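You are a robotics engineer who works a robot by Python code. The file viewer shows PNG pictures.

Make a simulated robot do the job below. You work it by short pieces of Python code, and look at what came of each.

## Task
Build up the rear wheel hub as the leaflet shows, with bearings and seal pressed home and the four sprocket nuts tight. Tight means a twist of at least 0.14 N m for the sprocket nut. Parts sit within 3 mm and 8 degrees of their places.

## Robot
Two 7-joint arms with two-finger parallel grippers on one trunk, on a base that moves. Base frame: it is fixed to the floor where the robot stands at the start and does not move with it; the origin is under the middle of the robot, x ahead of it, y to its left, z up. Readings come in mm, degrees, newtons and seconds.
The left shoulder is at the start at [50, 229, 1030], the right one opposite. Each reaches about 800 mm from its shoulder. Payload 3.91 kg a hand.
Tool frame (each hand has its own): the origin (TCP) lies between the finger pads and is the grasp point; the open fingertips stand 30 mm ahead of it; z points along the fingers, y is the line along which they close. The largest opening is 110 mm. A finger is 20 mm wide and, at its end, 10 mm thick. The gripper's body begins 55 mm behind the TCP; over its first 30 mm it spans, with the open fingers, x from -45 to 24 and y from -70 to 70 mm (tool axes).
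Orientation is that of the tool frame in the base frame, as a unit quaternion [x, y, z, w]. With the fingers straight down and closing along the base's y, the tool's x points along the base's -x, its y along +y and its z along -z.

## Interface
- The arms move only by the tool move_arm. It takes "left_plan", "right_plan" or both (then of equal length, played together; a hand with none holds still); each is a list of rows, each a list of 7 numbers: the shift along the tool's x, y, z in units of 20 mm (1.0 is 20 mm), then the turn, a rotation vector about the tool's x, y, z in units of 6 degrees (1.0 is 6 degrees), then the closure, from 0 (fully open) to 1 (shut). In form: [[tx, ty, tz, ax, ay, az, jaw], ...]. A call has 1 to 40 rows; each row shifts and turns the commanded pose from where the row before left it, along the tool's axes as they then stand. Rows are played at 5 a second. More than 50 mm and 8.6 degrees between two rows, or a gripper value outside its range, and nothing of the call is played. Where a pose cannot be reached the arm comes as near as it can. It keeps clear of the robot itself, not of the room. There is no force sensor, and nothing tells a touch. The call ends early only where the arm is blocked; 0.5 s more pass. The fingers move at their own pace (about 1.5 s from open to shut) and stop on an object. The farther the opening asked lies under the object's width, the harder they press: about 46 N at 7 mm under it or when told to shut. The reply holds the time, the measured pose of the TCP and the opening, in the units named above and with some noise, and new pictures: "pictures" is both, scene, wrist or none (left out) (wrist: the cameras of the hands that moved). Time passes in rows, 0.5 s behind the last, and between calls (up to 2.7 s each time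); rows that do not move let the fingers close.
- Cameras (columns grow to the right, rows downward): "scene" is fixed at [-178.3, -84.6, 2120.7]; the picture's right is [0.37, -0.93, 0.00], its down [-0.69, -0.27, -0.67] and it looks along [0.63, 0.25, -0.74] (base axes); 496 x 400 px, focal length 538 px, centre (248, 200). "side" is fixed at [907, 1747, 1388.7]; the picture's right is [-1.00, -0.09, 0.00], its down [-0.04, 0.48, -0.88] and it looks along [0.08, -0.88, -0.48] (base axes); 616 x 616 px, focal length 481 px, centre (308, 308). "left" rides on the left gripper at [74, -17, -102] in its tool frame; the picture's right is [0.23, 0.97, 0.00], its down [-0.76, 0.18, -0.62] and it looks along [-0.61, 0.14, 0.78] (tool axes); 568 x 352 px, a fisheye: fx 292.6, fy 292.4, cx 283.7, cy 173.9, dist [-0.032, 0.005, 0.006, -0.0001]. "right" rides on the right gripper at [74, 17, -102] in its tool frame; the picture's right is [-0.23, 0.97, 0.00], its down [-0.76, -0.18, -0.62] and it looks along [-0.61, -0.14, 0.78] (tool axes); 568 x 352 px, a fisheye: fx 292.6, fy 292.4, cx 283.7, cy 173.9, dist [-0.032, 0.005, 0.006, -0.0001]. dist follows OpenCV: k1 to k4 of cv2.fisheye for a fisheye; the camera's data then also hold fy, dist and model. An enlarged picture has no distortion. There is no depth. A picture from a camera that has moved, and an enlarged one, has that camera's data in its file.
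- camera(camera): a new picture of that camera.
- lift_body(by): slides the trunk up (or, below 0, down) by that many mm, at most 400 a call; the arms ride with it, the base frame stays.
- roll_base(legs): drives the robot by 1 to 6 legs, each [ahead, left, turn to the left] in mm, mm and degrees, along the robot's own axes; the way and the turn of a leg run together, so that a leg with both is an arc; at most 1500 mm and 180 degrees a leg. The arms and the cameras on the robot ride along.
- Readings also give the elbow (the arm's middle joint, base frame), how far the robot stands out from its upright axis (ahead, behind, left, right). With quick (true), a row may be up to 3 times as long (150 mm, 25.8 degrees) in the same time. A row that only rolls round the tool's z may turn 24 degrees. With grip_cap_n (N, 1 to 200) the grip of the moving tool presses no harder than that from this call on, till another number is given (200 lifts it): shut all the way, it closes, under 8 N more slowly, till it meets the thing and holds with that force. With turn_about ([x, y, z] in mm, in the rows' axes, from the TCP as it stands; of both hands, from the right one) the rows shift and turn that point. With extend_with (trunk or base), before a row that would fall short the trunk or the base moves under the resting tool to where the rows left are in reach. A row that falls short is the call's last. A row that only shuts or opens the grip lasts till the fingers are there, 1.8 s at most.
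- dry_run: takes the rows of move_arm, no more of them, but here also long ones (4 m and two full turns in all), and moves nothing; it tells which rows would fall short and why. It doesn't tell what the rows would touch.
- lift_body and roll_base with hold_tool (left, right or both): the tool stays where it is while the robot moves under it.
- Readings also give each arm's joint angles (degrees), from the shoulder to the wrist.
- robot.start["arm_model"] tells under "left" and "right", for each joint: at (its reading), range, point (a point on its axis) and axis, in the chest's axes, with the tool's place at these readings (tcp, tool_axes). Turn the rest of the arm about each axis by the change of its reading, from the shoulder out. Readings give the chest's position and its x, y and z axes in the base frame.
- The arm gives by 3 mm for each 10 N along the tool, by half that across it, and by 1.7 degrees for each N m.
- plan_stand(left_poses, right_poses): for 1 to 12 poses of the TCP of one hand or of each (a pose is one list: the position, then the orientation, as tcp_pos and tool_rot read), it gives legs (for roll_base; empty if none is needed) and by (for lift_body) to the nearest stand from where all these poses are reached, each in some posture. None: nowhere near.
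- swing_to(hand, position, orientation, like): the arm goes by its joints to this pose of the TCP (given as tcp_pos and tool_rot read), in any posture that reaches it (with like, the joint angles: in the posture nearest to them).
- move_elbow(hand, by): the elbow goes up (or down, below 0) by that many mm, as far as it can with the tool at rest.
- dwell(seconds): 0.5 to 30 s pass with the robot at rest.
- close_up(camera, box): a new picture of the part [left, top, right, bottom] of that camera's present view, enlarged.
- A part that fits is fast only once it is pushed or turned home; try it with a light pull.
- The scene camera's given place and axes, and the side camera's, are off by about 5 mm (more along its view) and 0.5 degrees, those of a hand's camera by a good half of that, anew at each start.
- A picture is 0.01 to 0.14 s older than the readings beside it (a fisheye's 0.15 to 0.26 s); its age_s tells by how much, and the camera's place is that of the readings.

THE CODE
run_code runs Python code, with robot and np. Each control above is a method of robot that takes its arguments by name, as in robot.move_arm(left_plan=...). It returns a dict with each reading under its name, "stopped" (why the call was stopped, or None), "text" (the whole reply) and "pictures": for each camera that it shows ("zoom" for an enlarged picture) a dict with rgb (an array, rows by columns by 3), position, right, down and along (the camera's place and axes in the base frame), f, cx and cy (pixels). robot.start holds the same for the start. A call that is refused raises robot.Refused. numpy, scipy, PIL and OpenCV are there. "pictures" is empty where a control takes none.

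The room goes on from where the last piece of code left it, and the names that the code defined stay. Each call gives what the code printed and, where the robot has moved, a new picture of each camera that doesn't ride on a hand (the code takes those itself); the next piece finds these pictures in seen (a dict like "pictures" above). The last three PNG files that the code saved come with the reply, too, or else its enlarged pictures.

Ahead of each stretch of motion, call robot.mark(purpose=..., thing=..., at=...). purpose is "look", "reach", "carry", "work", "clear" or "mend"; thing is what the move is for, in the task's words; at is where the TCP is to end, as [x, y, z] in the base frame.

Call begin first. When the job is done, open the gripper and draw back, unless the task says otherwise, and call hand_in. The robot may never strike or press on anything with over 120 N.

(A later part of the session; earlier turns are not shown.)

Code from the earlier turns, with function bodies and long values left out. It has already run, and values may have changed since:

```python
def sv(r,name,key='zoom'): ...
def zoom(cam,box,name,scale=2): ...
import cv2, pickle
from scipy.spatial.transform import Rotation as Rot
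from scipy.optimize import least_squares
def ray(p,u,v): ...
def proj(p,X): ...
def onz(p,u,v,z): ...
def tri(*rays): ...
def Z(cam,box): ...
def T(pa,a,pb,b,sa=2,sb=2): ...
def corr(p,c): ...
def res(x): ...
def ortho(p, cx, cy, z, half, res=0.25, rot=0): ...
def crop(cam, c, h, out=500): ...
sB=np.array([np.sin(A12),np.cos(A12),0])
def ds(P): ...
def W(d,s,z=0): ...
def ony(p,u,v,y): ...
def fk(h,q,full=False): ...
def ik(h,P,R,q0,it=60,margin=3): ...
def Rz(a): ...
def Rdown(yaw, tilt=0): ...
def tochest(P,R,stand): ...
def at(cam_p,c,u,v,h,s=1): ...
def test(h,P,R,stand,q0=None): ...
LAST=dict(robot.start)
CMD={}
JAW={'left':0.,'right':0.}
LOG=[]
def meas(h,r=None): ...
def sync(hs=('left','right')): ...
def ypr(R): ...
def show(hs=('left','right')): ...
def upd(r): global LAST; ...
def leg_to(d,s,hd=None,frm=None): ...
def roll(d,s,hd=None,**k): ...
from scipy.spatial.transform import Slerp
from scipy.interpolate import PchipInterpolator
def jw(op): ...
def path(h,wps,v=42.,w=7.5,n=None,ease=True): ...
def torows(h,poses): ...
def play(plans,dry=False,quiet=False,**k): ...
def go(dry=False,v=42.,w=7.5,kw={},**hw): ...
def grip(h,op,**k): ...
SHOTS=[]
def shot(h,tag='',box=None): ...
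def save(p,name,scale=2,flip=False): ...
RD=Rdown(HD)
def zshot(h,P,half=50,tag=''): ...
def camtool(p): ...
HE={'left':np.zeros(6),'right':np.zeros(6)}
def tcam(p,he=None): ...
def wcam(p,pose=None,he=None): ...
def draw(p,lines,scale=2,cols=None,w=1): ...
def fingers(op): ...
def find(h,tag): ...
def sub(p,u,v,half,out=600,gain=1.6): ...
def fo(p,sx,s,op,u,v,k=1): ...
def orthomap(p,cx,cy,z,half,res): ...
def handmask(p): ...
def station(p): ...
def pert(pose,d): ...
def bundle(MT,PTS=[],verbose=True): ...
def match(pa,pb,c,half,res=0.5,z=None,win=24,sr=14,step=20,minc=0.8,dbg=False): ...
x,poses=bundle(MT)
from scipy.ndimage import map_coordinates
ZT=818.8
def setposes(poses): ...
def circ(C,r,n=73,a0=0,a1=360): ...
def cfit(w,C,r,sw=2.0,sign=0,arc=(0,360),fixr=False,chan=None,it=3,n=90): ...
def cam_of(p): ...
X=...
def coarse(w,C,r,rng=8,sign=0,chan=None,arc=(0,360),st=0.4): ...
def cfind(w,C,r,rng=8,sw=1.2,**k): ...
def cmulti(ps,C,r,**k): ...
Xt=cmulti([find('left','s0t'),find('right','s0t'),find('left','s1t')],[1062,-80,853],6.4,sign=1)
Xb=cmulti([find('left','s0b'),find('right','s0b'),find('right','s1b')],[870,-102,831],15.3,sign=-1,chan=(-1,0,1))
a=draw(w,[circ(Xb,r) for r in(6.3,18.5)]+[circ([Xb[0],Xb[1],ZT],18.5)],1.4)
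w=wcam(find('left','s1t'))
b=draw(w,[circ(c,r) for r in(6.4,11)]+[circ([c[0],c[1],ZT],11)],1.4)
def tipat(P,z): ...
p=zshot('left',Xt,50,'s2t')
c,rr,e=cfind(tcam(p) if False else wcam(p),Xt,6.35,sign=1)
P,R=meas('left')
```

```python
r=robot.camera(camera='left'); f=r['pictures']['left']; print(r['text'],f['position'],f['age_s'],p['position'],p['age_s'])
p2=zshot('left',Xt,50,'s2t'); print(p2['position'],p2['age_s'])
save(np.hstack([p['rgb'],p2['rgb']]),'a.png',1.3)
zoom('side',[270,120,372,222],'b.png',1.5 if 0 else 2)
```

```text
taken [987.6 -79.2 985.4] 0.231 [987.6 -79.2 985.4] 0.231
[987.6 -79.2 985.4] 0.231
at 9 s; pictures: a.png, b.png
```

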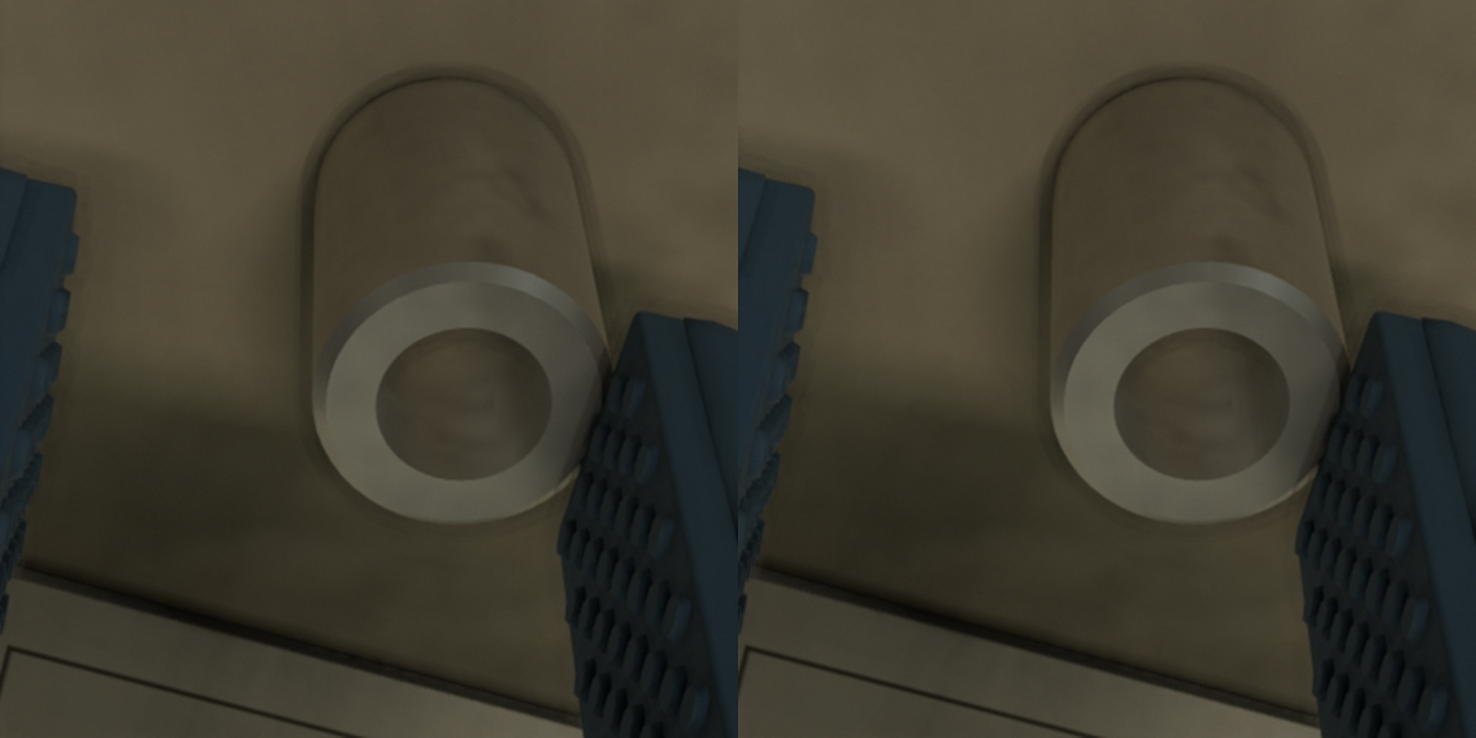

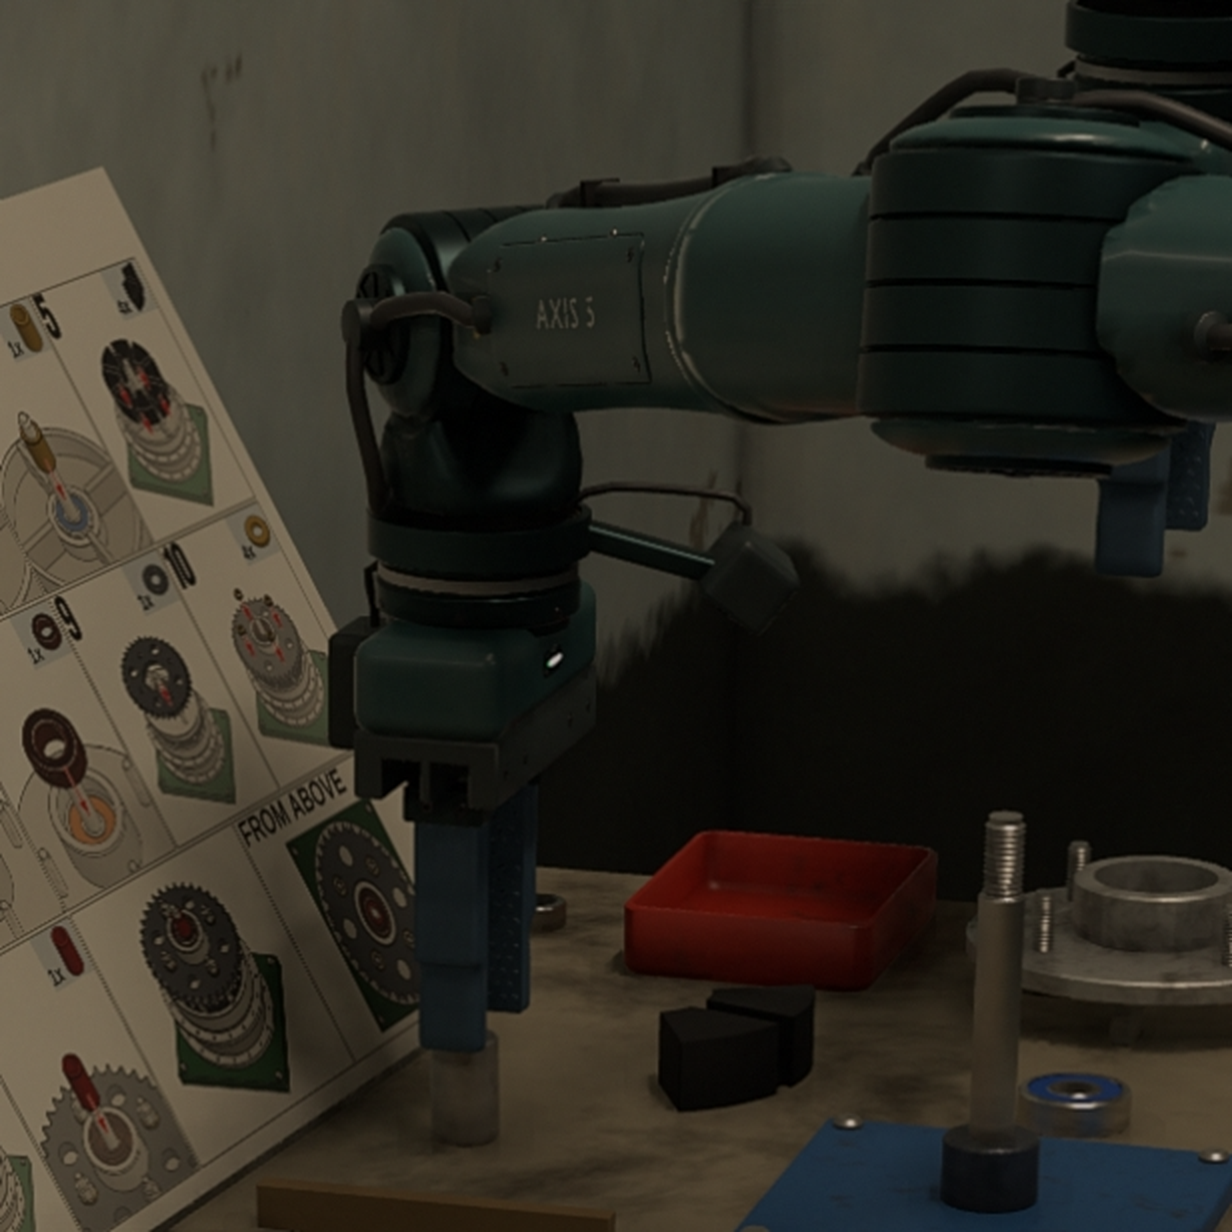

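```python
def wait(t=0.5,hs=('left','right')): r=upd(robot.dwell(seconds=t)); show(hs); return r
print(LOG[-1]['text'])
r=wait()
p=zshot('left',Xt,50,'s2t'); 
c,rr,e=cfind(wcam(p),Xt,6.35,sign=1); P,R=meas('left'); print('tube in tool',R.T@(c-P),rr,e,c)
save(p,'a.png',1.3)
```

```text
t: 8.8
left_tcp_pos: [1064.0, -77.3, 883.5]
left_tool_rot: [0.104, 0.995, 0.002, 0.003]
left_opening: 37.4
left_joint angles: [89.5, 2.5, -102.9, 51.0, 97.5, -79.8, 48.1]
left_elbow: [899.4, 168.5, 1124.6]
right_tcp_pos: [855.4, -147.1, 1023.2]
right_tool_rot: [0.105, 0.995, 0.001, -0.001]
right_opening: 63.9
right_joint angles: [100.4, 33.7, -86.1, 112.9, -78.0, 95.3, -100.1]
right_elbow: [726.2, -415.8, 1180.2]
left joints allow a turn about the tool's z of: [220.0, -120.0]
trunk travel left (down, up): [-351.0, 152.0]
robot x, y, heading: [501.7, 25.7, -12.1]
stands out: [621.0, 295.0, 295.0, 443.0]
chest position: [499.2, 25.5, 1130.9]
chest axes: [[0.9775, -0.2107, 0.0016], [0.2107, 0.9775, 0.0001], [-0.0016, 0.0003, 1.0]]
t 9.3 stopped None base [501.8, 25.7, -12.1] ds [485.42 129.72] chest [499.2, 25.5, 1130.6]
  left [1063.9  -77.2  883.4] (-12.1, array([0.5, 0.3])) open 37.4 q [89.6, 2.4, -102.9, 51.0, 97.5, -79.9, 48.2] meas-cmd [ 0.59  0.38 10.4 ]
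  right [ 855.3 -147.  1023.1] (-11.9, array([-0.1,  0.1])) open 63.9 q [100.4, 33.7, -86.1, 112.9, -77.9, 95.3, -100.1] meas-cmd [-0.7  -0.53  0.67]
tube in tool [ 7.85 -3.44 30.24] 5.957840618210895 0.22747597451714574 [1055.77  -78.77  853.08]
at 9 s; pictures: scene, side, a.png
```

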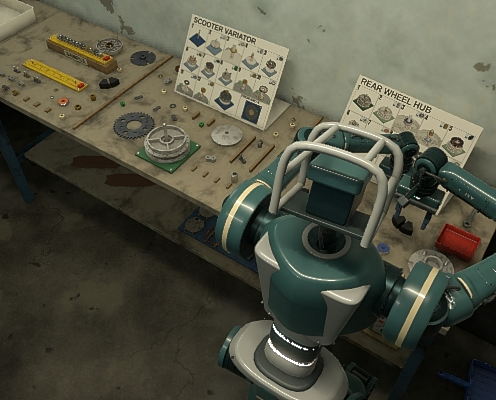

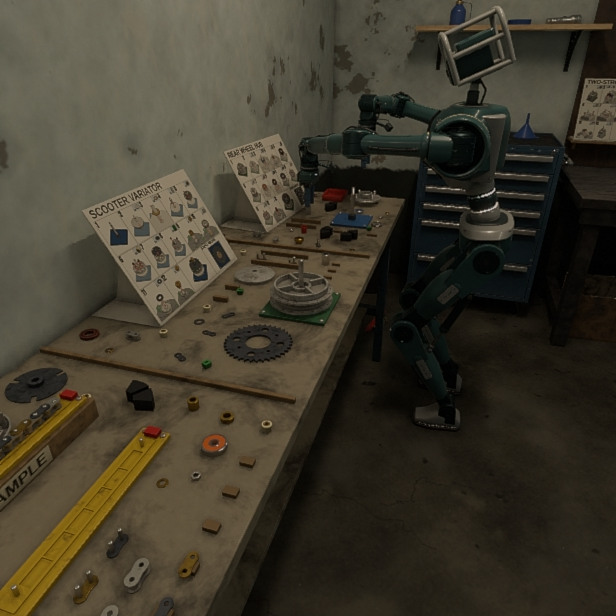

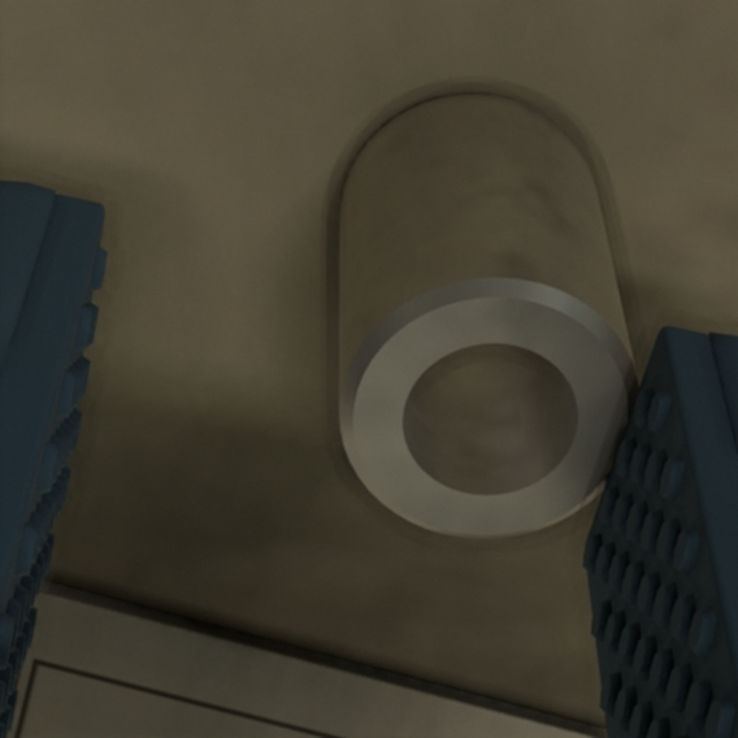

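```python
P,R=meas('left'); w=wcam(p); 
a=draw(w,[P+L@R.T for L in fingers(37.4)]+[circ(Xt,6.35),circ(Xt,11)],1.3)
pw=shot('left','s2z',[134,0,434,230]); w2=wcam(pw); b=draw(w2,[P+L@R.T for L in fingers(37.4)]+[circ(Xt,6.35),circ(Xt,11)],1.3)
save(np.hstack([a,b]),'a.png',1)
print(cfind(w,Xt+[0,8,0],6.35,sign=1))
m=match(find('left','s1z'),pw,(1020,-60),120,res=0.8,win=14,sr=20,step=10,minc=0.7,dbg=False)
print([np.round(onz(w2,*e[1],ZT)-e[2],1) for e in m])
```

```text
(array([1066.93,  -67.55,  853.08]), np.float64(6.369565344731734), 0.022008679501322348)
[array([0.1, 0.2, 0. ]), array([0.3, 0.3, 0. ]), array([ 0.2, -0. ,  0. ]), array([0.4, 0.1, 0. ]), array([0.3, 0.3, 0. ]), array([ 0.4, -0.1,  0. ]), array([0.4, 0. , 0. ]), array([0.5, 0.2, 0. ]), array([0.6, 0.1, 0. ]), array([0.5, 0.3, 0. ]), array([0.5, 0.3, 0. ]), array([0.4, 0.2, 0. ]), array([0.3, 0.3, 0. ]), array([0.2, 0.3, 0. ]), array([0.4, 0.5, 0. ]), array([0.6, 0.3, 0. ]), array([0.6, 0.5, 0. ]), array([0.5, 0.3, 0. ]), array([0.4, 0.3, 0. ]), array([0.4, 0.3, 0. ]), array([0.4, 0.3, 0. ]), array([0.3, 0.3, 0. ]), array([-1.3,  0.3,  0. ]), array([ 0.8, -1.1,  0. ]), array([0.6, 0.2, 0. ]), array([0.5, 0.4, 0. ]), array([0.4, 0.4, 0. ]), array([0.4, 0.3, 0. ]), array([0.3, 0.2, 0. ]), array([0.4, 0.1, 0. ]), array([0.3, 0.2, 0. ]), array([0.1, 0.3, 0. ]), array([-0.2,  0.2,  0. ]), array([-0.1,  0.4,  0. ]), array([0.2, 0.4, 0. ]), array([0. , 0.2, 0. ]), array([ 0.2, -0.1,  0. ]), array([ 0.2, -0.2,  0. ]), array([-0.1, -0.9,  0. ]), array([0.5, 0.1, 0. ]), array([0.5, 0.2, 0. ]), array([0.4, 0.4, 0. ]), array([0.4, 0.4, 0. ]), array([0.3, 0.3, 0. ]), array([0.3, 0.1, 0. ]), array([0.2, 0.2, 0. ]), array([0.1, 0.2, 0. ]), array([-0. ,  0.3,  0. ]), array([-0. ,  0.5,  0. ]), array([ 0.1, -0.3,  0. ]),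 array([0.8, 0.4, 0. ]), array([0.9, 0.5, 0. ]), array([1. , 0.6, 0. ]), array([ 1.3, -0.1,  0. ]), array([ 0.9, -0.8,  0. ]), array([ 0.1, -0.3,  0. ]), array([-0.4, -0.7,  0. ]), array([-0.5,  0. ,  0. ]), array([ 0. , -1.2,  0. ]), array([0.2, 0.2, 0. ]), array([0.3, 0.3, 0. ]), array([0.2, 0.3, 0. ]), array([0.2, 0.2, 0. ]), array([0.2, 0.3, 0. ]), array([0.2, 0.4, 0. ]), array([0.3, 0.4, 0. ]), array([0.2, 0.2, 0. ]), array([0.2, 0.3, 0. ]), array([0. , 0.2, 0. ]), array([0. , 0.2, 0. ]), array([0.3, 0.1, 0. ]), array([0.9, 0.4, 0. ]), array([0.9, 0.5, 0. ]), array([1. , 0.7, 0. ]), array([-11.8, -15.2,   0. ]), array([0.3, 0.2, 0. ]), array([0.4, 0.3, 0. ]), array([0.4, 0.3, 0. ]), array([0.3, 0.3, 0. ]), array([0.3, 0.4, 0. ]), array([0.3, 0.4, 0. ]), array([0.3, 0.4, 0. ]), array([0.2, 0.3, 0. ]), array([0.3, 0.3, 0. ]), array([0.2, 0.3, 0. ]), array([0.2, 0.2, 0. ]), array([0.1, 0.2, 0. ]), array([0.3, 0.3, 0. ]), array([0.4, 0.4, 0. ]), array([0.3, 0.4, 0. ]), array([0.4, 0.4, 0. ]), array([0.3, 0.5, 0. ]), array([0.2, 0.4, 0. ]), array([0.2, 0.3, 0. ]), array([0.2, 0.3, 0. ]), array([0.3, 0.3, 0. ]), array([0.2, 0.3, 0. ]), array([0.1, 0.2, 0. ]), array([0.2, 0.2, 0. ]), array([0.2, 0.2, 0. ]), array([0.3, 0.4, 0. ]), array([0.2, 0.4, 0. ]), array([0.2, 0.4, 0. ]), array([0.2, 0.3, 0. ]), array([0.2, 0.3, 0. ]), array([0.2, 0.3, 0. ]), array([0.2, 0.4, 0. ]), array([0.2, 0.4, 0. ]), array([0.3, 0.2, 0. ]), array([0.2, 0.1, 0. ]), array([0.3, 0.2, 0. ]), array([0.3, 0.4, 0. ]), array([0.4, 0.6, 0. ]), array([0.5, 0.6, 0. ]), array([0.4, 0.4, 0. ]), array([0.3, 0.3, 0. ]), array([0.2, 0.3, 0. ]), array([0.3, 0.4, 0. ]), array([0.4, 0.4, 0. ]), array([0.5, 0.1, 0. ])]
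at 9 s; pictures: a.png
```

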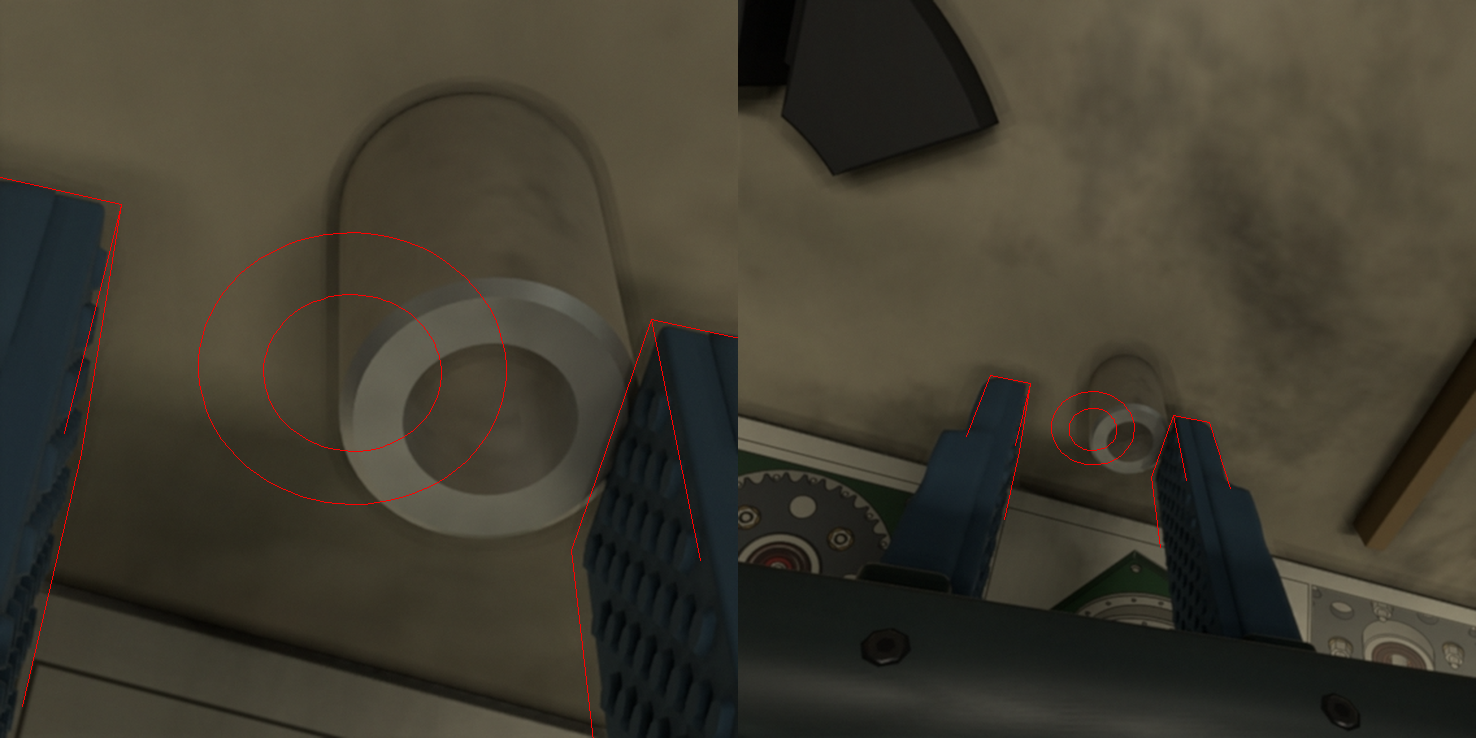

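```python
keep=(CMD['left'],JAW['left'])
CMD['left']=(poses['left',3][0].copy(),RD); JAW['left']=jw(50)
pp=path('left',[(tipat(Xt,875),RD,42),(tipat(Xt,843),RD,38)],30,7.5)
for e,rw in zip(pp,torows('left',pp)): print(e[0],110*(1-e[2]),np.round(rw,3))
CMD['left'],JAW['left']=keep
print(LOG[2]['text'])
```

```text
[1062.14  -80.67  943.79] 47.47334745863005 [-0.02  0.15  0.89  0.    0.    0.    0.57]
[1063.17  -77.94  917.45] 43.75374881499565 [-0.02  0.14  1.32  0.    0.    0.    0.6 ]
[1063.31  -77.58  891.02] 40.24966162131601 [-0.    0.02  1.32  0.    0.    0.    0.63]
[1063.31  -77.58  873.  ] 38.0 [0.   0.   0.9  0.   0.   0.   0.66]
t: 7.6
left_tcp_pos: [1061.7, -83.2, 961.8]
left_tool_rot: [0.106, 0.994, -0.001, 0.0]
left_opening: 50.0
left_joint angles: [96.6, 2.6, -99.1, 52.0, 100.7, -87.1, 48.7]
left_elbow: [899.1, 170.7, 1162.7]
right_tcp_pos: [856.0, -147.2, 1023.4]
right_tool_rot: [0.104, 0.995, 0.001, -0.002]
right_opening: 63.9
right_joint angles: [100.3, 33.7, -86.1, 113.0, -78.0, 95.3, -100.1]
right_elbow: [726.2, -415.8, 1180.2]
left joints allow a turn about the tool's z of: [220.0, -120.0]
right joints allow a turn about the tool's z of: [300.0, -70.0]
trunk travel left (down, up): [-351.0, 152.0]
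robot x, y, heading: [501.7, 25.7, -12.1]
stands out: [620.0, 295.0, 295.0, 443.0]
chest position: [501.2, 25.6, 1130.8]
chest axes: [[0.9775, -0.2107, 0.0002], [0.2107, 0.9775, -0.0002], [-0.0001, 0.0002, 1.0]]
at 9 s; pictures: none, as the robot has not moved
```

```python
def path(h,wps,v=42.,w=7.5,n=None,ease=True):
    """wps: list of (P or None,R or None,opening or None); the opening is ordered in one step as its stretch begins"""
    P0,R0_=CMD[h]; Ps=[P0];Rs=[R0_];Js=[JAW[h]]; L=[0]
    for wp in wps:
        P,R,op=wp[:3]; vv=wp[3] if len(wp)>3 else v
        Ps.append(np.array(Ps[-1] if P is None else P,float));Rs.append(Rs[-1] if R is None else R);Js.append(Js[-1] if op is None else jw(op))
        L.append(L[-1]+max(np.linalg.norm(Ps[-1]-Ps[-2])/vv,np.degrees(Rot.from_matrix(Rs[-2].T@Rs[-1]).magnitude())/w,1e-3))
    L=np.array(L); f=PchipInterpolator(L,np.array(Ps)) if len(Ps)>2 else (lambda t:Ps[0]+np.outer(t/L[-1],Ps[1]-Ps[0]))
    sl=Slerp(L,Rot.from_matrix(np.array(Rs)))
    N=n or max(1,int(np.ceil(L[-1]*(1.15 if ease else 1))))
    while True:
        u=np.arange(1,N+1)/N
        if ease: u=u-0.3*np.sin(2*np.pi*u)/(2*np.pi)
        t=np.clip(u*L[-1],0,L[-1]); out=list(zip(f(t),sl(t).as_matrix(),[Js[min(max(np.searchsorted(L,x-1e-9),1),len(Js)-1)] for x in t]))
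        a=np.array(torows(h,out))
        if np.linalg.norm(a[:,:3],axis=1).max()*20<49 and np.linalg.norm(a[:,3:6],axis=1).max()*6<8.5: return out
        N+=1
def intool(p,C): 
    P,R=p.get('pose') or p['tcp']; return R.T@(np.array(C)-P)
Xt=np.array([1066.7,-67.8,853.1])
robot.mark(purpose='mend',thing='spacer tube',at=list(map(float,tipat(Xt,843))))
P=CMD['left'][0]
go(left=[([P[0],P[1],888],None,None,10),(tipat(Xt,860),None,None,6)])
p=zshot('left',Xt,50,'s3t'); c,rr,e=cfind(wcam(p),Xt,6.35,sign=1); print(c,rr,e,'in tool',intool(p,c))
```

```text
t 10.4 stopped None base [501.7, 25.7, -12.1] ds [485.33 129.7 ] chest [499.9, 24.9, 1130.2]
  left [1067.8  -68.6  892. ] (-12.0, array([ 0.1, -0. ])) open 37.3 q [90.4, 4.6, -102.0, 53.2, 97.6, -80.7, 48.0] meas-cmd [ 1.1 -0.8  2. ]
[1068.19  -67.12  853.1 ] 6.41706373065217 0.006880668501619613 in tool [ 0.    1.52 38.9 ]
at 10 s; pictures: scene, side, 108_zoom.png
```

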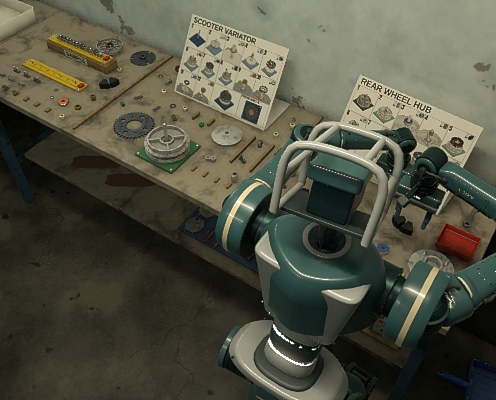

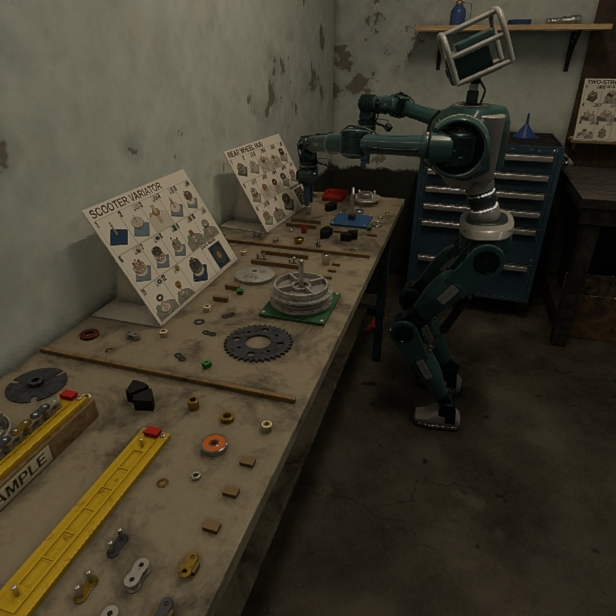

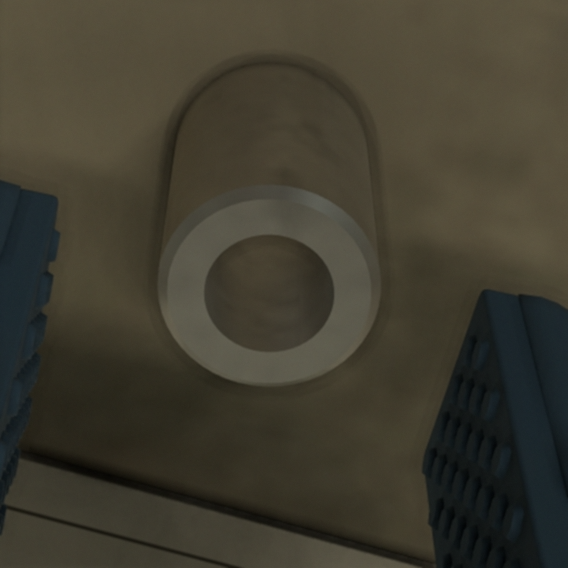

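```python
def rel(h,d): return CMD[h][0]+np.array(d,float)
robot.mark(purpose='reach',thing='spacer tube',at=[1068,-67,873])
go(left=[(rel('left',1.2*sB+[0,0,-18]),None,None,8)])
grip('left',0)
p=zshot('left',Xt,50,'g_tube'); c,rr,e=cfind(wcam(p),Xt,6.35,sign=1); print(c,rr,e,'in tool',intool(p,c))
print(LAST['text'])
```

```text
t 11.3 stopped None base [501.8, 25.7, -12.1] ds [485.42 129.72] chest [500.0, 24.8, 1130.2]
  left [1067.9  -67.   873.6] (-12.0, array([0., 0.])) open 37.3 q [88.5, 4.4, -102.3, 52.5, 96.5, -79.3, 47.7] meas-cmd [ 0.95 -0.37  1.6 ]
t 12.1 stopped None base [501.8, 25.7, -12.1] ds [485.42 129.72] chest [499.9, 24.9, 1130.2]
  left [1067.8  -66.9  873.8] (-12.0, array([0., 0.])) open 20.9 q [88.5, 4.4, -102.3, 52.5, 96.5, -79.3, 47.7] meas-cmd [ 0.85 -0.27  1.8 ]
[1067.86  -66.98  853.1 ] 6.389694942443986 0.005362556553998754 in tool [-0.08 -0.07 20.7 ]
t: 12.1
left_tcp_pos: [1067.8, -66.9, 873.8]
left_tool_rot: [0.105, 0.995, 0.0, 0.0]
left_opening: 20.9
left_joint angles: [88.5, 4.4, -102.3, 52.5, 96.5, -79.3, 47.7]
left_elbow: [903.1, 178.5, 1114.4]
right_tcp_pos: [856.4, -146.8, 1022.2]
right_tool_rot: [0.105, 0.995, 0.001, -0.002]
right_opening: 63.9
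right_joint angles: [100.5, 33.7, -86.1, 112.9, -77.9, 95.4, -100.1]
right_elbow: [726.2, -415.8, 1180.2]
left joints allow a turn about the tool's z of: [220.0, -120.0]
trunk travel left (down, up): [-351.0, 152.0]
robot x, y, heading: [501.8, 25.7, -12.1]
stands out: [622.0, 295.0, 303.0, 443.0]
chest position: [499.9, 24.9, 1130.2]
chest axes: [[0.9775, -0.2108, 0.0], [0.2108, 0.9775, 0.0], [0.0, 0.0, 1.0]]
at 12 s; pictures: scene, side, 113_zoom.png
```

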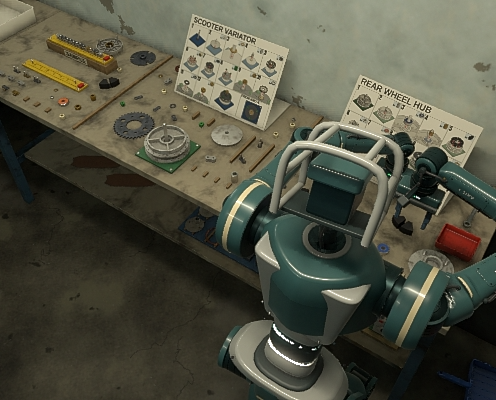

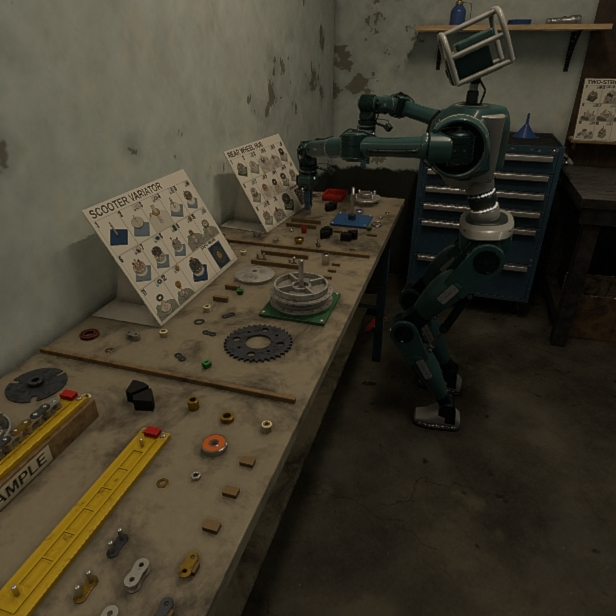

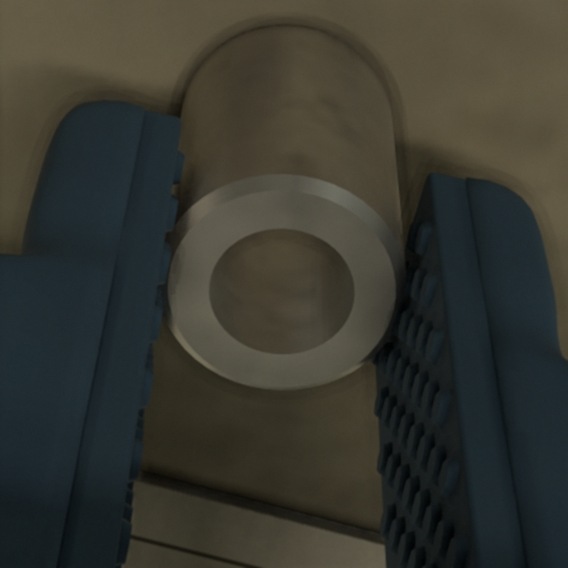

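```python
HELD={'left':np.array([-0.08,-0.07,20.7])}
robot.mark(purpose='reach',thing='blue bearing (left hand lifts the spacer tube)',at=list(map(float,tipat(Xb,824.5))))
go(left=[(rel('left',[-4,0,60]),None,None,25),(W(975,250,1025),None,None),(W(850,330,1045),None,None)],
   right=[(tipat(Xb,960),RD,None,20),(tipat(Xb,850),RD,None,25)])
p=zshot('right',Xb,55,'s4b'); c,rr,e=cfind(wcam(p),Xb,15.25,sign=-1,chan=(-1,0,1)); print(c,rr,e,'in tool',intool(p,c))
```

```text
t 15.2 stopped None base [501.7, 25.7, -12.1] ds [485.33 129.7 ] chest [500.9, 26.0, 1135.2]
  left [ 902.7  145.  1044.6] (-11.9, array([-0. , -0.1])) open 20.9 q [111.7, 54.4, -94.6, 121.5, 107.6, -94.5, 67.4] meas-cmd [ 2.59 -0.59 -0.4 ]
  right [ 871.2 -102.9  881.1] (-11.9, array([-0.2,  0.1])) open 63.9 q [86.2, 24.7, -97.5, 108.1, -95.9, 82.3, -96.2] meas-cmd [ 0.42 -1.61  1.1 ]
[ 871.38 -102.46  830.92] 15.129131614837405 0.020168824333107516 in tool [-0.29  0.39 50.18]
at 15 s; pictures: scene, side, 117_zoom.png
```

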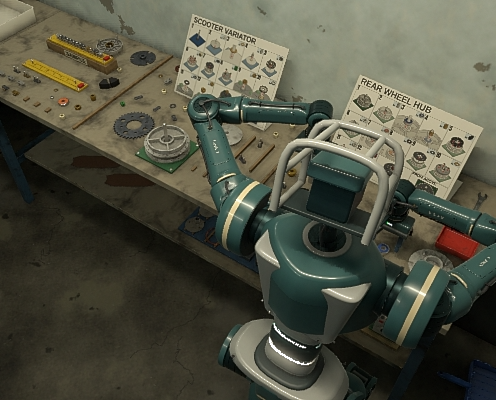

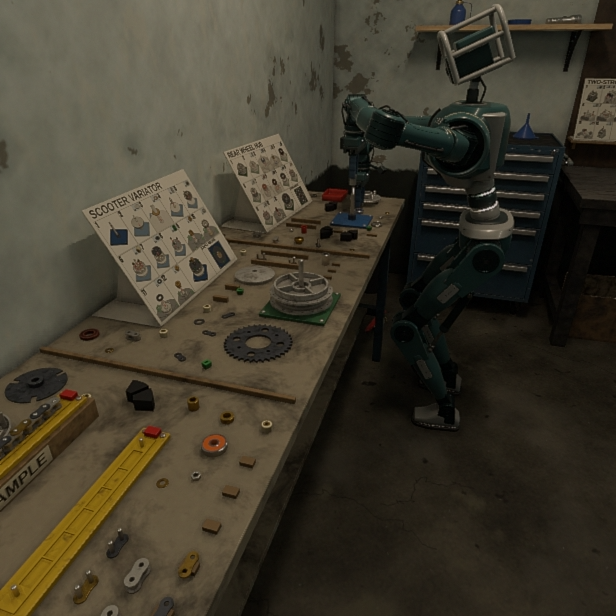

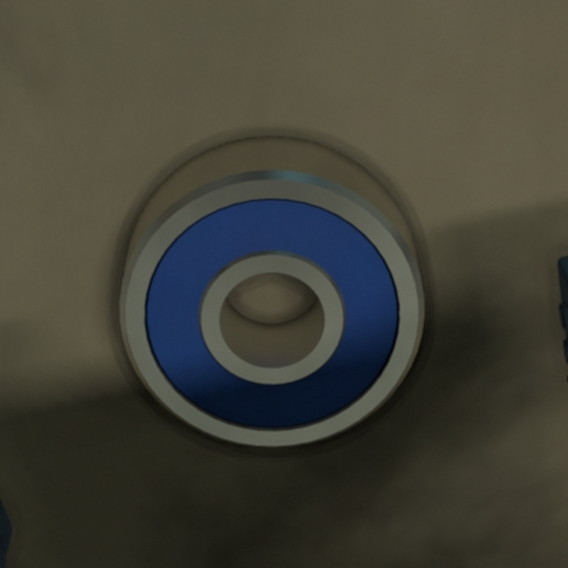

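```python
go(right=[(rel('right',0.3*sB+[0.2,0,-26.4]),None,None,10)])
grip('right',0)
p=zshot('right',Xb,55,'g_blue'); w=wcam(p)
for r_,sg,ch in((15.22,-1,(-1,0,1)),(6.3,1,None)):
    c,rr,e=cfind(w,Xb,r_,sign=sg,chan=ch,rng=3); print(c,rr,e,'in tool',intool(p,c))
```

```text
t 16.4 stopped None base [501.8, 25.7, -12.1] ds [485.42 129.72] chest [500.9, 26.0, 1135.2]
  right [ 871.6 -102.1  854.6] (-12.0, array([-0.2,  0.1])) open 63.9 q [83.5, 24.1, -99.5, 106.7, -99.0, 80.0, -96.4] meas-cmd [ 0.56 -1.1   1.  ]
t 17.6 stopped None base [501.8, 25.7, -12.1] ds [485.42 129.72] chest [500.9, 26.0, 1135.2]
  right [ 871.6 -102.2  854.5] (-12.0, array([-0.2,  0.1])) open 35.9 q [83.5, 24.1, -99.5, 106.7, -99.0, 80.0, -96.4] meas-cmd [ 0.56 -1.2   0.9 ]
[ 871.55 -102.31  830.92] 15.234288478845341 0.01700857439018222 in tool [-0.08 -0.15 23.58]
[ 871.84 -102.43  830.92] 6.414846171690879 0.005132731425490089 in tool [-0.38 -0.21 23.58]
at 18 s; pictures: scene, side, 122_zoom.png
```

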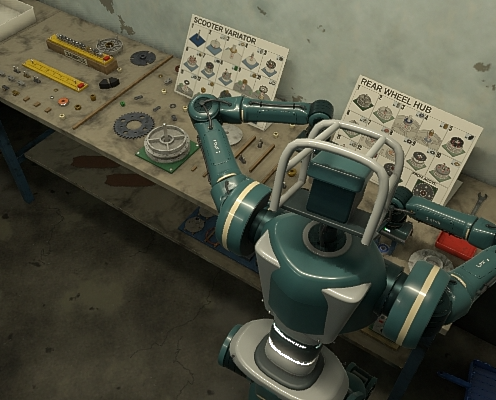

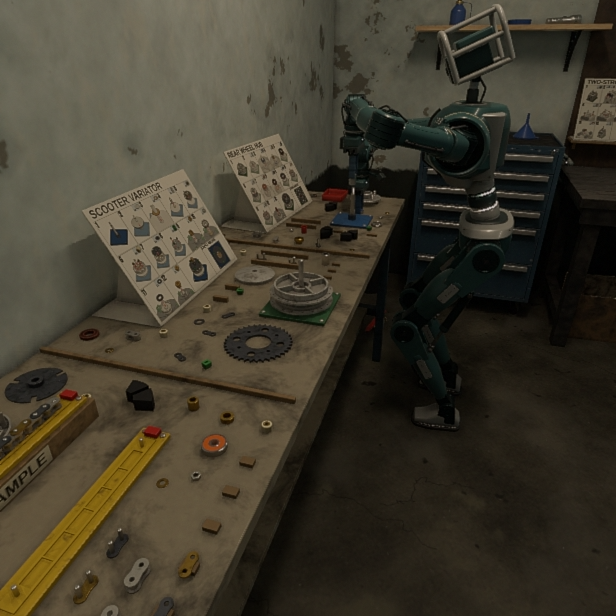

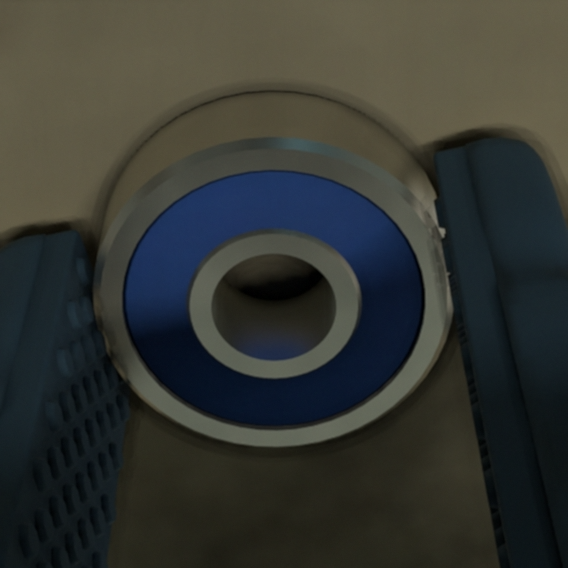

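```python
HELD['right']=np.array([-0.35,-0.2,23.6])
robot.mark(purpose='carry',thing='spacer tube and blue bearing',at=[1020,690,1030])
go(right=[(rel('right',[0,0,70]),None,None,30),(W(840,-70,1045),None,None)])
r=roll(497,850)
for h in('left','right'): shot(h,'s5z',[134,0,434,230])
HUB=np.array([1020,690,944.])
a=zshot('left',HUB+[0,0,-40],75,'s5h'); b=zshot('right',HUB+[0,0,-40],75,'s5h')
save(np.hstack([a['rgb'],b['rgb']]),'a.png',1.3)
```

```text
t 19.9 stopped None base [501.7, 25.7, -12.1] ds [485.33 129.7 ] chest [500.5, 25.6, 1132.5]
  right [ 808.8 -243.7 1044.2] (-11.9, array([-0.2,  0.1])) open 35.9 q [101.8, 54.4, -82.5, 123.3, -74.4, 100.2, -109.6] meas-cmd [ 1.84 -0.16 -0.8 ]
t 26.6 stopped None base [664.4, 732.5, -12.6] ds [497.14 854.89] chest [664.9, 732.0, 1133.0]
  left [1066.8  847.8 1045.7] (-12.5, array([0., 0.])) open 20.9 q [111.8, 54.2, -94.5, 121.1, 107.9, -94.7, 67.3] meas-cmd [0. 0. 0.]
  right [ 970.9  462.  1044.6] (-12.3, array([-0.2,  0.1])) open 35.9 q [101.8, 54.4, -82.5, 123.2, -74.5, 100.2, -109.5] meas-cmd [0. 0. 0.]
at 27 s; pictures: scene, side, a.png
```

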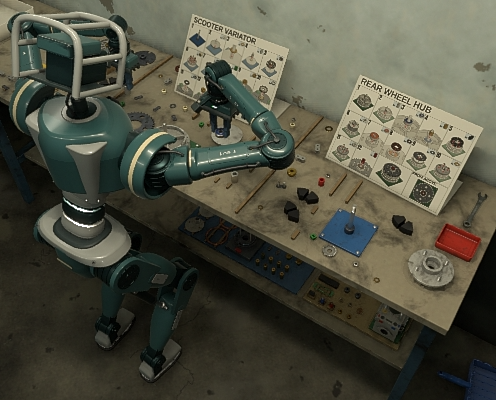

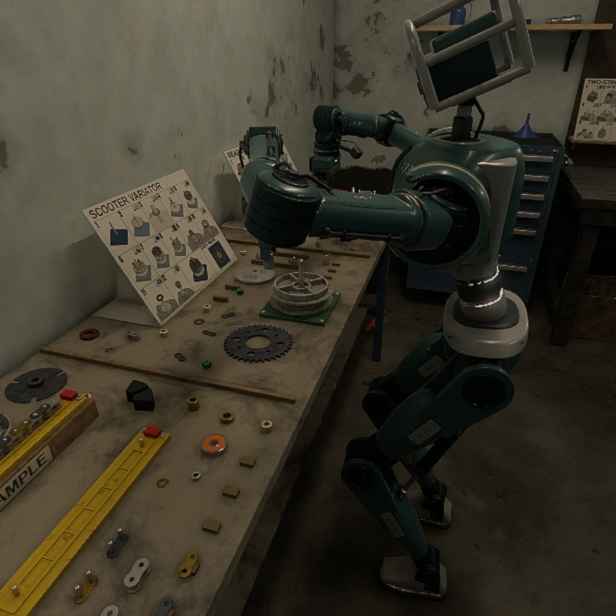

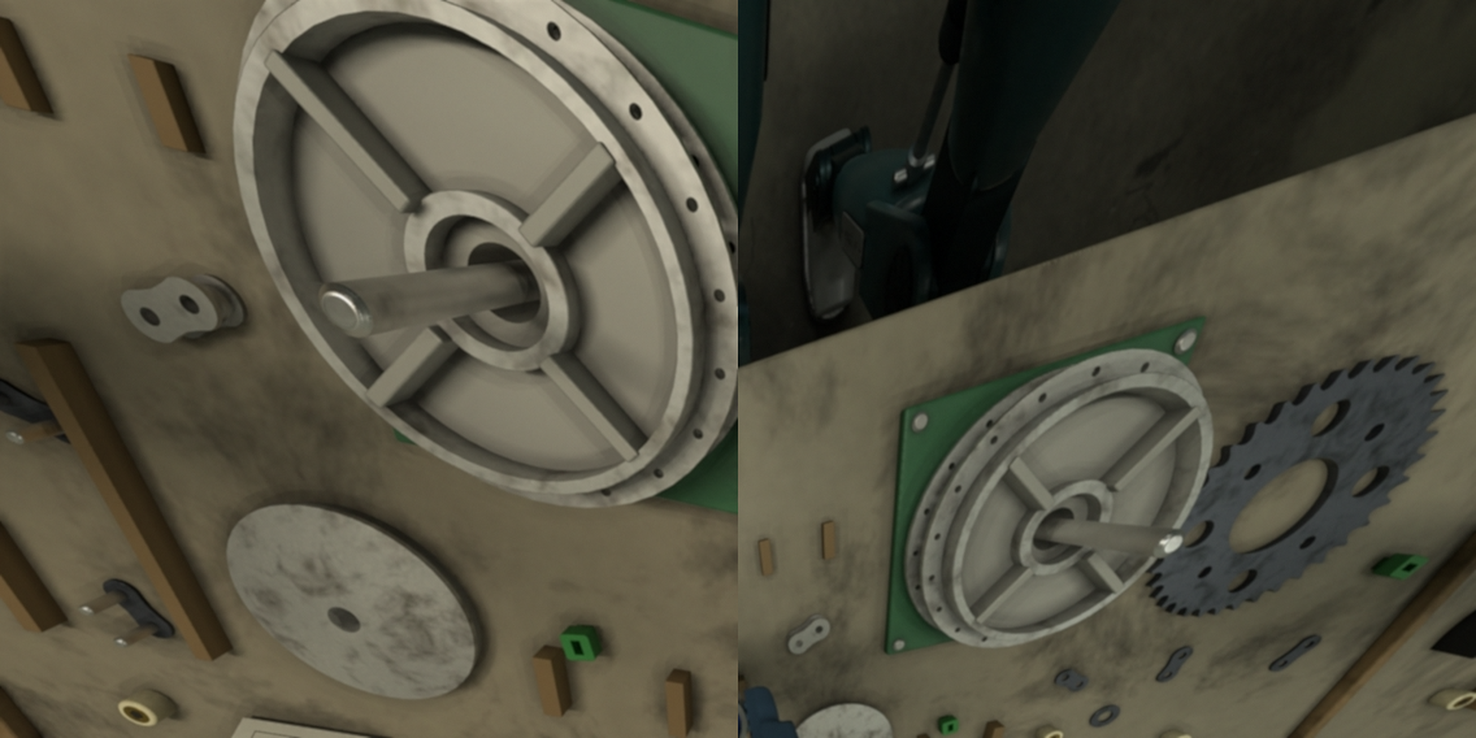

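```python
wa,wb=wcam(a),wcam(b)
def TT(wa,pa,wb,pb,k=1.3): return tri(ray(wa,(pa[0]+.5)/k-.5,(pa[1]+.5)/k-.5),ray(wb,(pb[0]+.5)/k-.5,(pb[1]+.5)/k-.5))
print('axle',TT(wa,(341,309),wb,(1171-738,544)))
print('boss',TT(wa,(481,278),wb,(1064-738,527)))
print('rib',TT(wa,(273,58),wb,(1015-738,461)),TT(wa,(604,148),wb,(1196-738,408)),TT(wa,(633,455),wb,(1117-738,590)))
a2=zshot('left',[1020,690,944],30,'s5a'); b2=zshot('right',[1020,690,944],30,'s5a')
a3=zshot('left',[1020,690,890],45,'s5b'); b3=zshot('right',[1020,690,890],30,'s5b')
save(np.vstack([np.hstack([a2['rgb'],b2['rgb']]),np.hstack([a3['rgb'],b3['rgb']])]),'a.png',1.2)
```

```text
axle (array([1016.61,  689.98,  944.47]), [0.46, 0.46])
boss (array([1014.41,  689.1 ,  879.39]), [0.92, 0.92])
rib (array([964.76, 656.89, 884.05]), [0.66, 0.66]) (array([981.83, 741.68, 883.55]), [0.97, 0.97]) (array([1068.87,  723.61,  883.04]), [0.44, 0.44])
at 27 s; pictures: a.png
```

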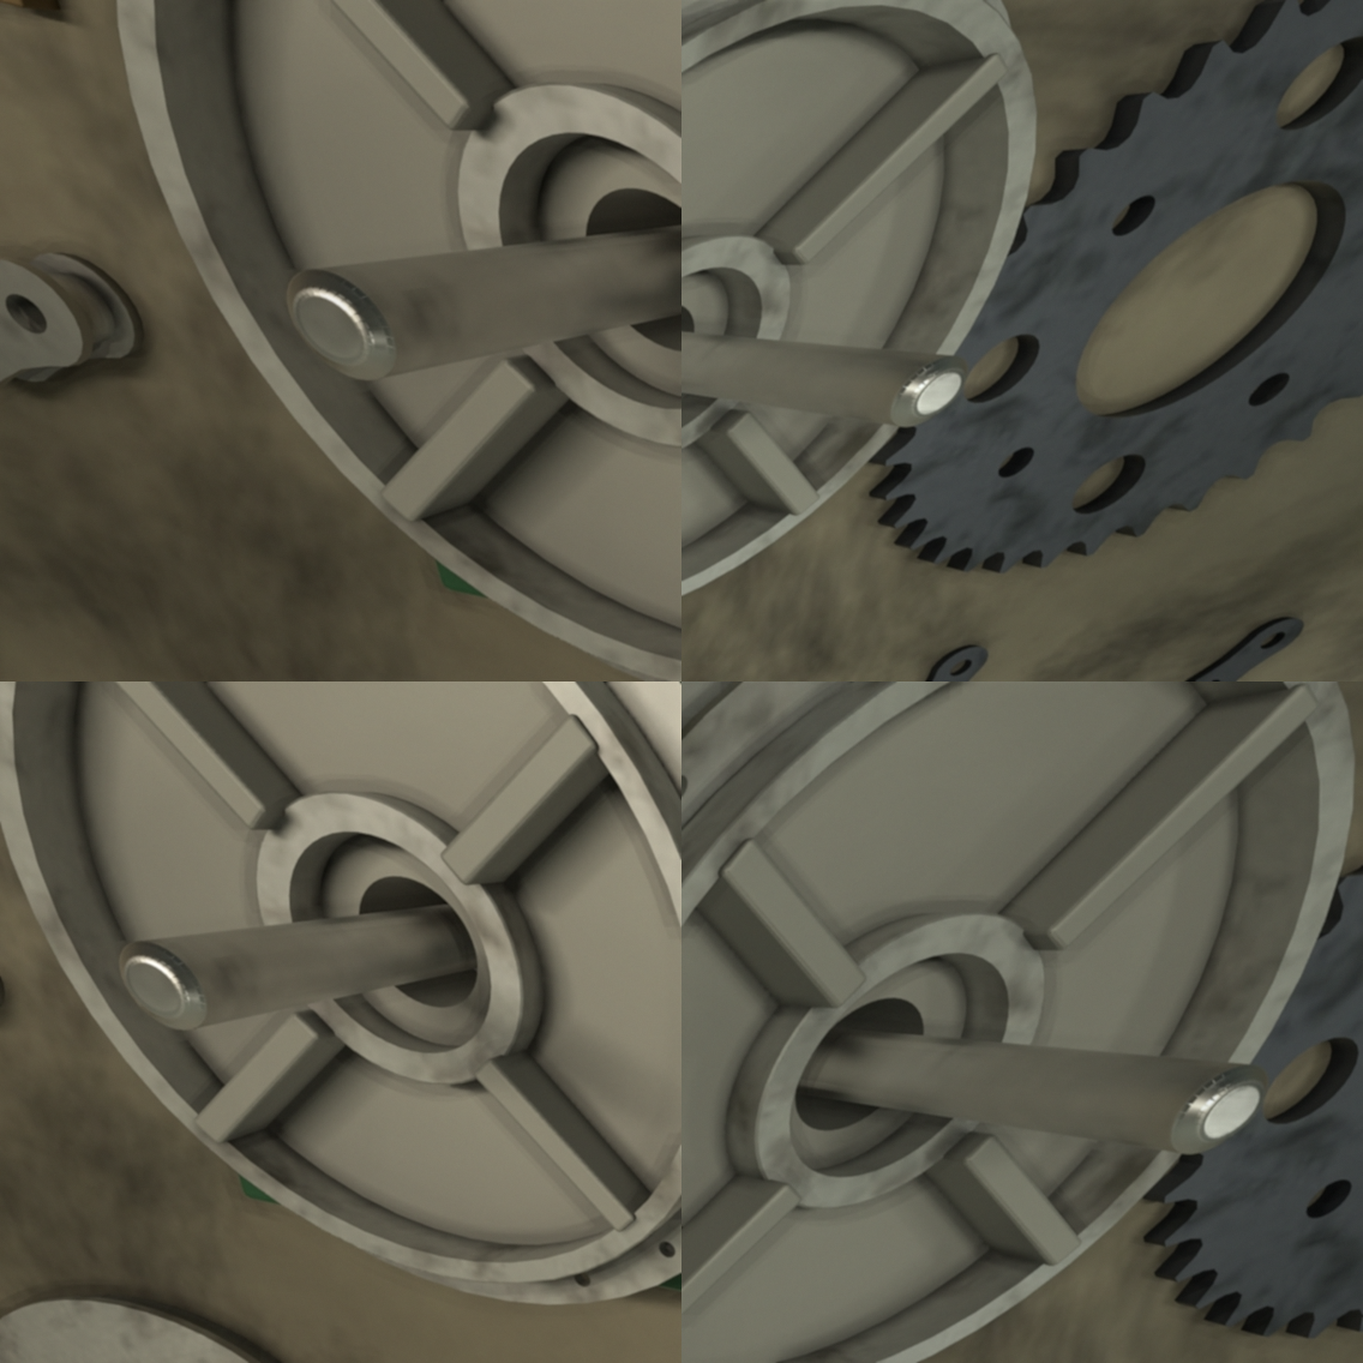

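```python
print('boss inner'); X1=cmulti([a3,b3],[1016,690,880],18.8,sign=1,rng=5)
print('bore'); X2=cmulti([a3,b3],[1016,690,869],12,sign=1,rng=5)
print('rim inner'); X3=cmulti([a,b],[1016,690,883],62,sign=1,rng=5,sw=3)
print('axle flat'); print(TT(wcam(a2),(331,324),wcam(b2),(939-682,393),1.2))
C=np.array([X1[0],X1[1],0])
L=[circ(X1,18.8),circ(X1,24),circ(C+[0,0,X2[2]],12),circ(C+[0,0,X2[2]],18.8),circ(C+[0,0,X3[2]],62),circ(C+[0,0,X3[2]],66),circ(C+[0,0,870],62),circ(C+[0,0,870],24),circ(C+[0,0,944],4),circ(C+[0,0,942],6)]
save(np.hstack([draw(wcam(a3),L,1.4),draw(wcam(b3),L,1.4)]),'a.png',1)
```

```text
boss inner
   left s5b [1017.58  690.4   880.  ] 18.74 0.021
   right s5b [1015.9   689.69  880.  ] 18.75 0.024
  tri [1016.97  690.2   879.23] [0.71, 0.71]
bore
   left s5b [1017.7   689.77  869.  ] 11.5 0.013
   right s5b [1016.35  690.42  869.  ] 11.51 0.02
  tri [1016.99  690.18  869.25] [0.72, 0.72]
rim inner
   left s5h [1017.63  689.8   883.  ] 61.76 0.058
   right s5h [1016.03  690.15  883.  ] 61.69 0.096
  tri [1016.87  690.1   882.99] [0.8, 0.8]
axle flat
(array([1016.73,  690.41,  945.22]), [0.38, 0.38])
at 27 s; pictures: a.png
```

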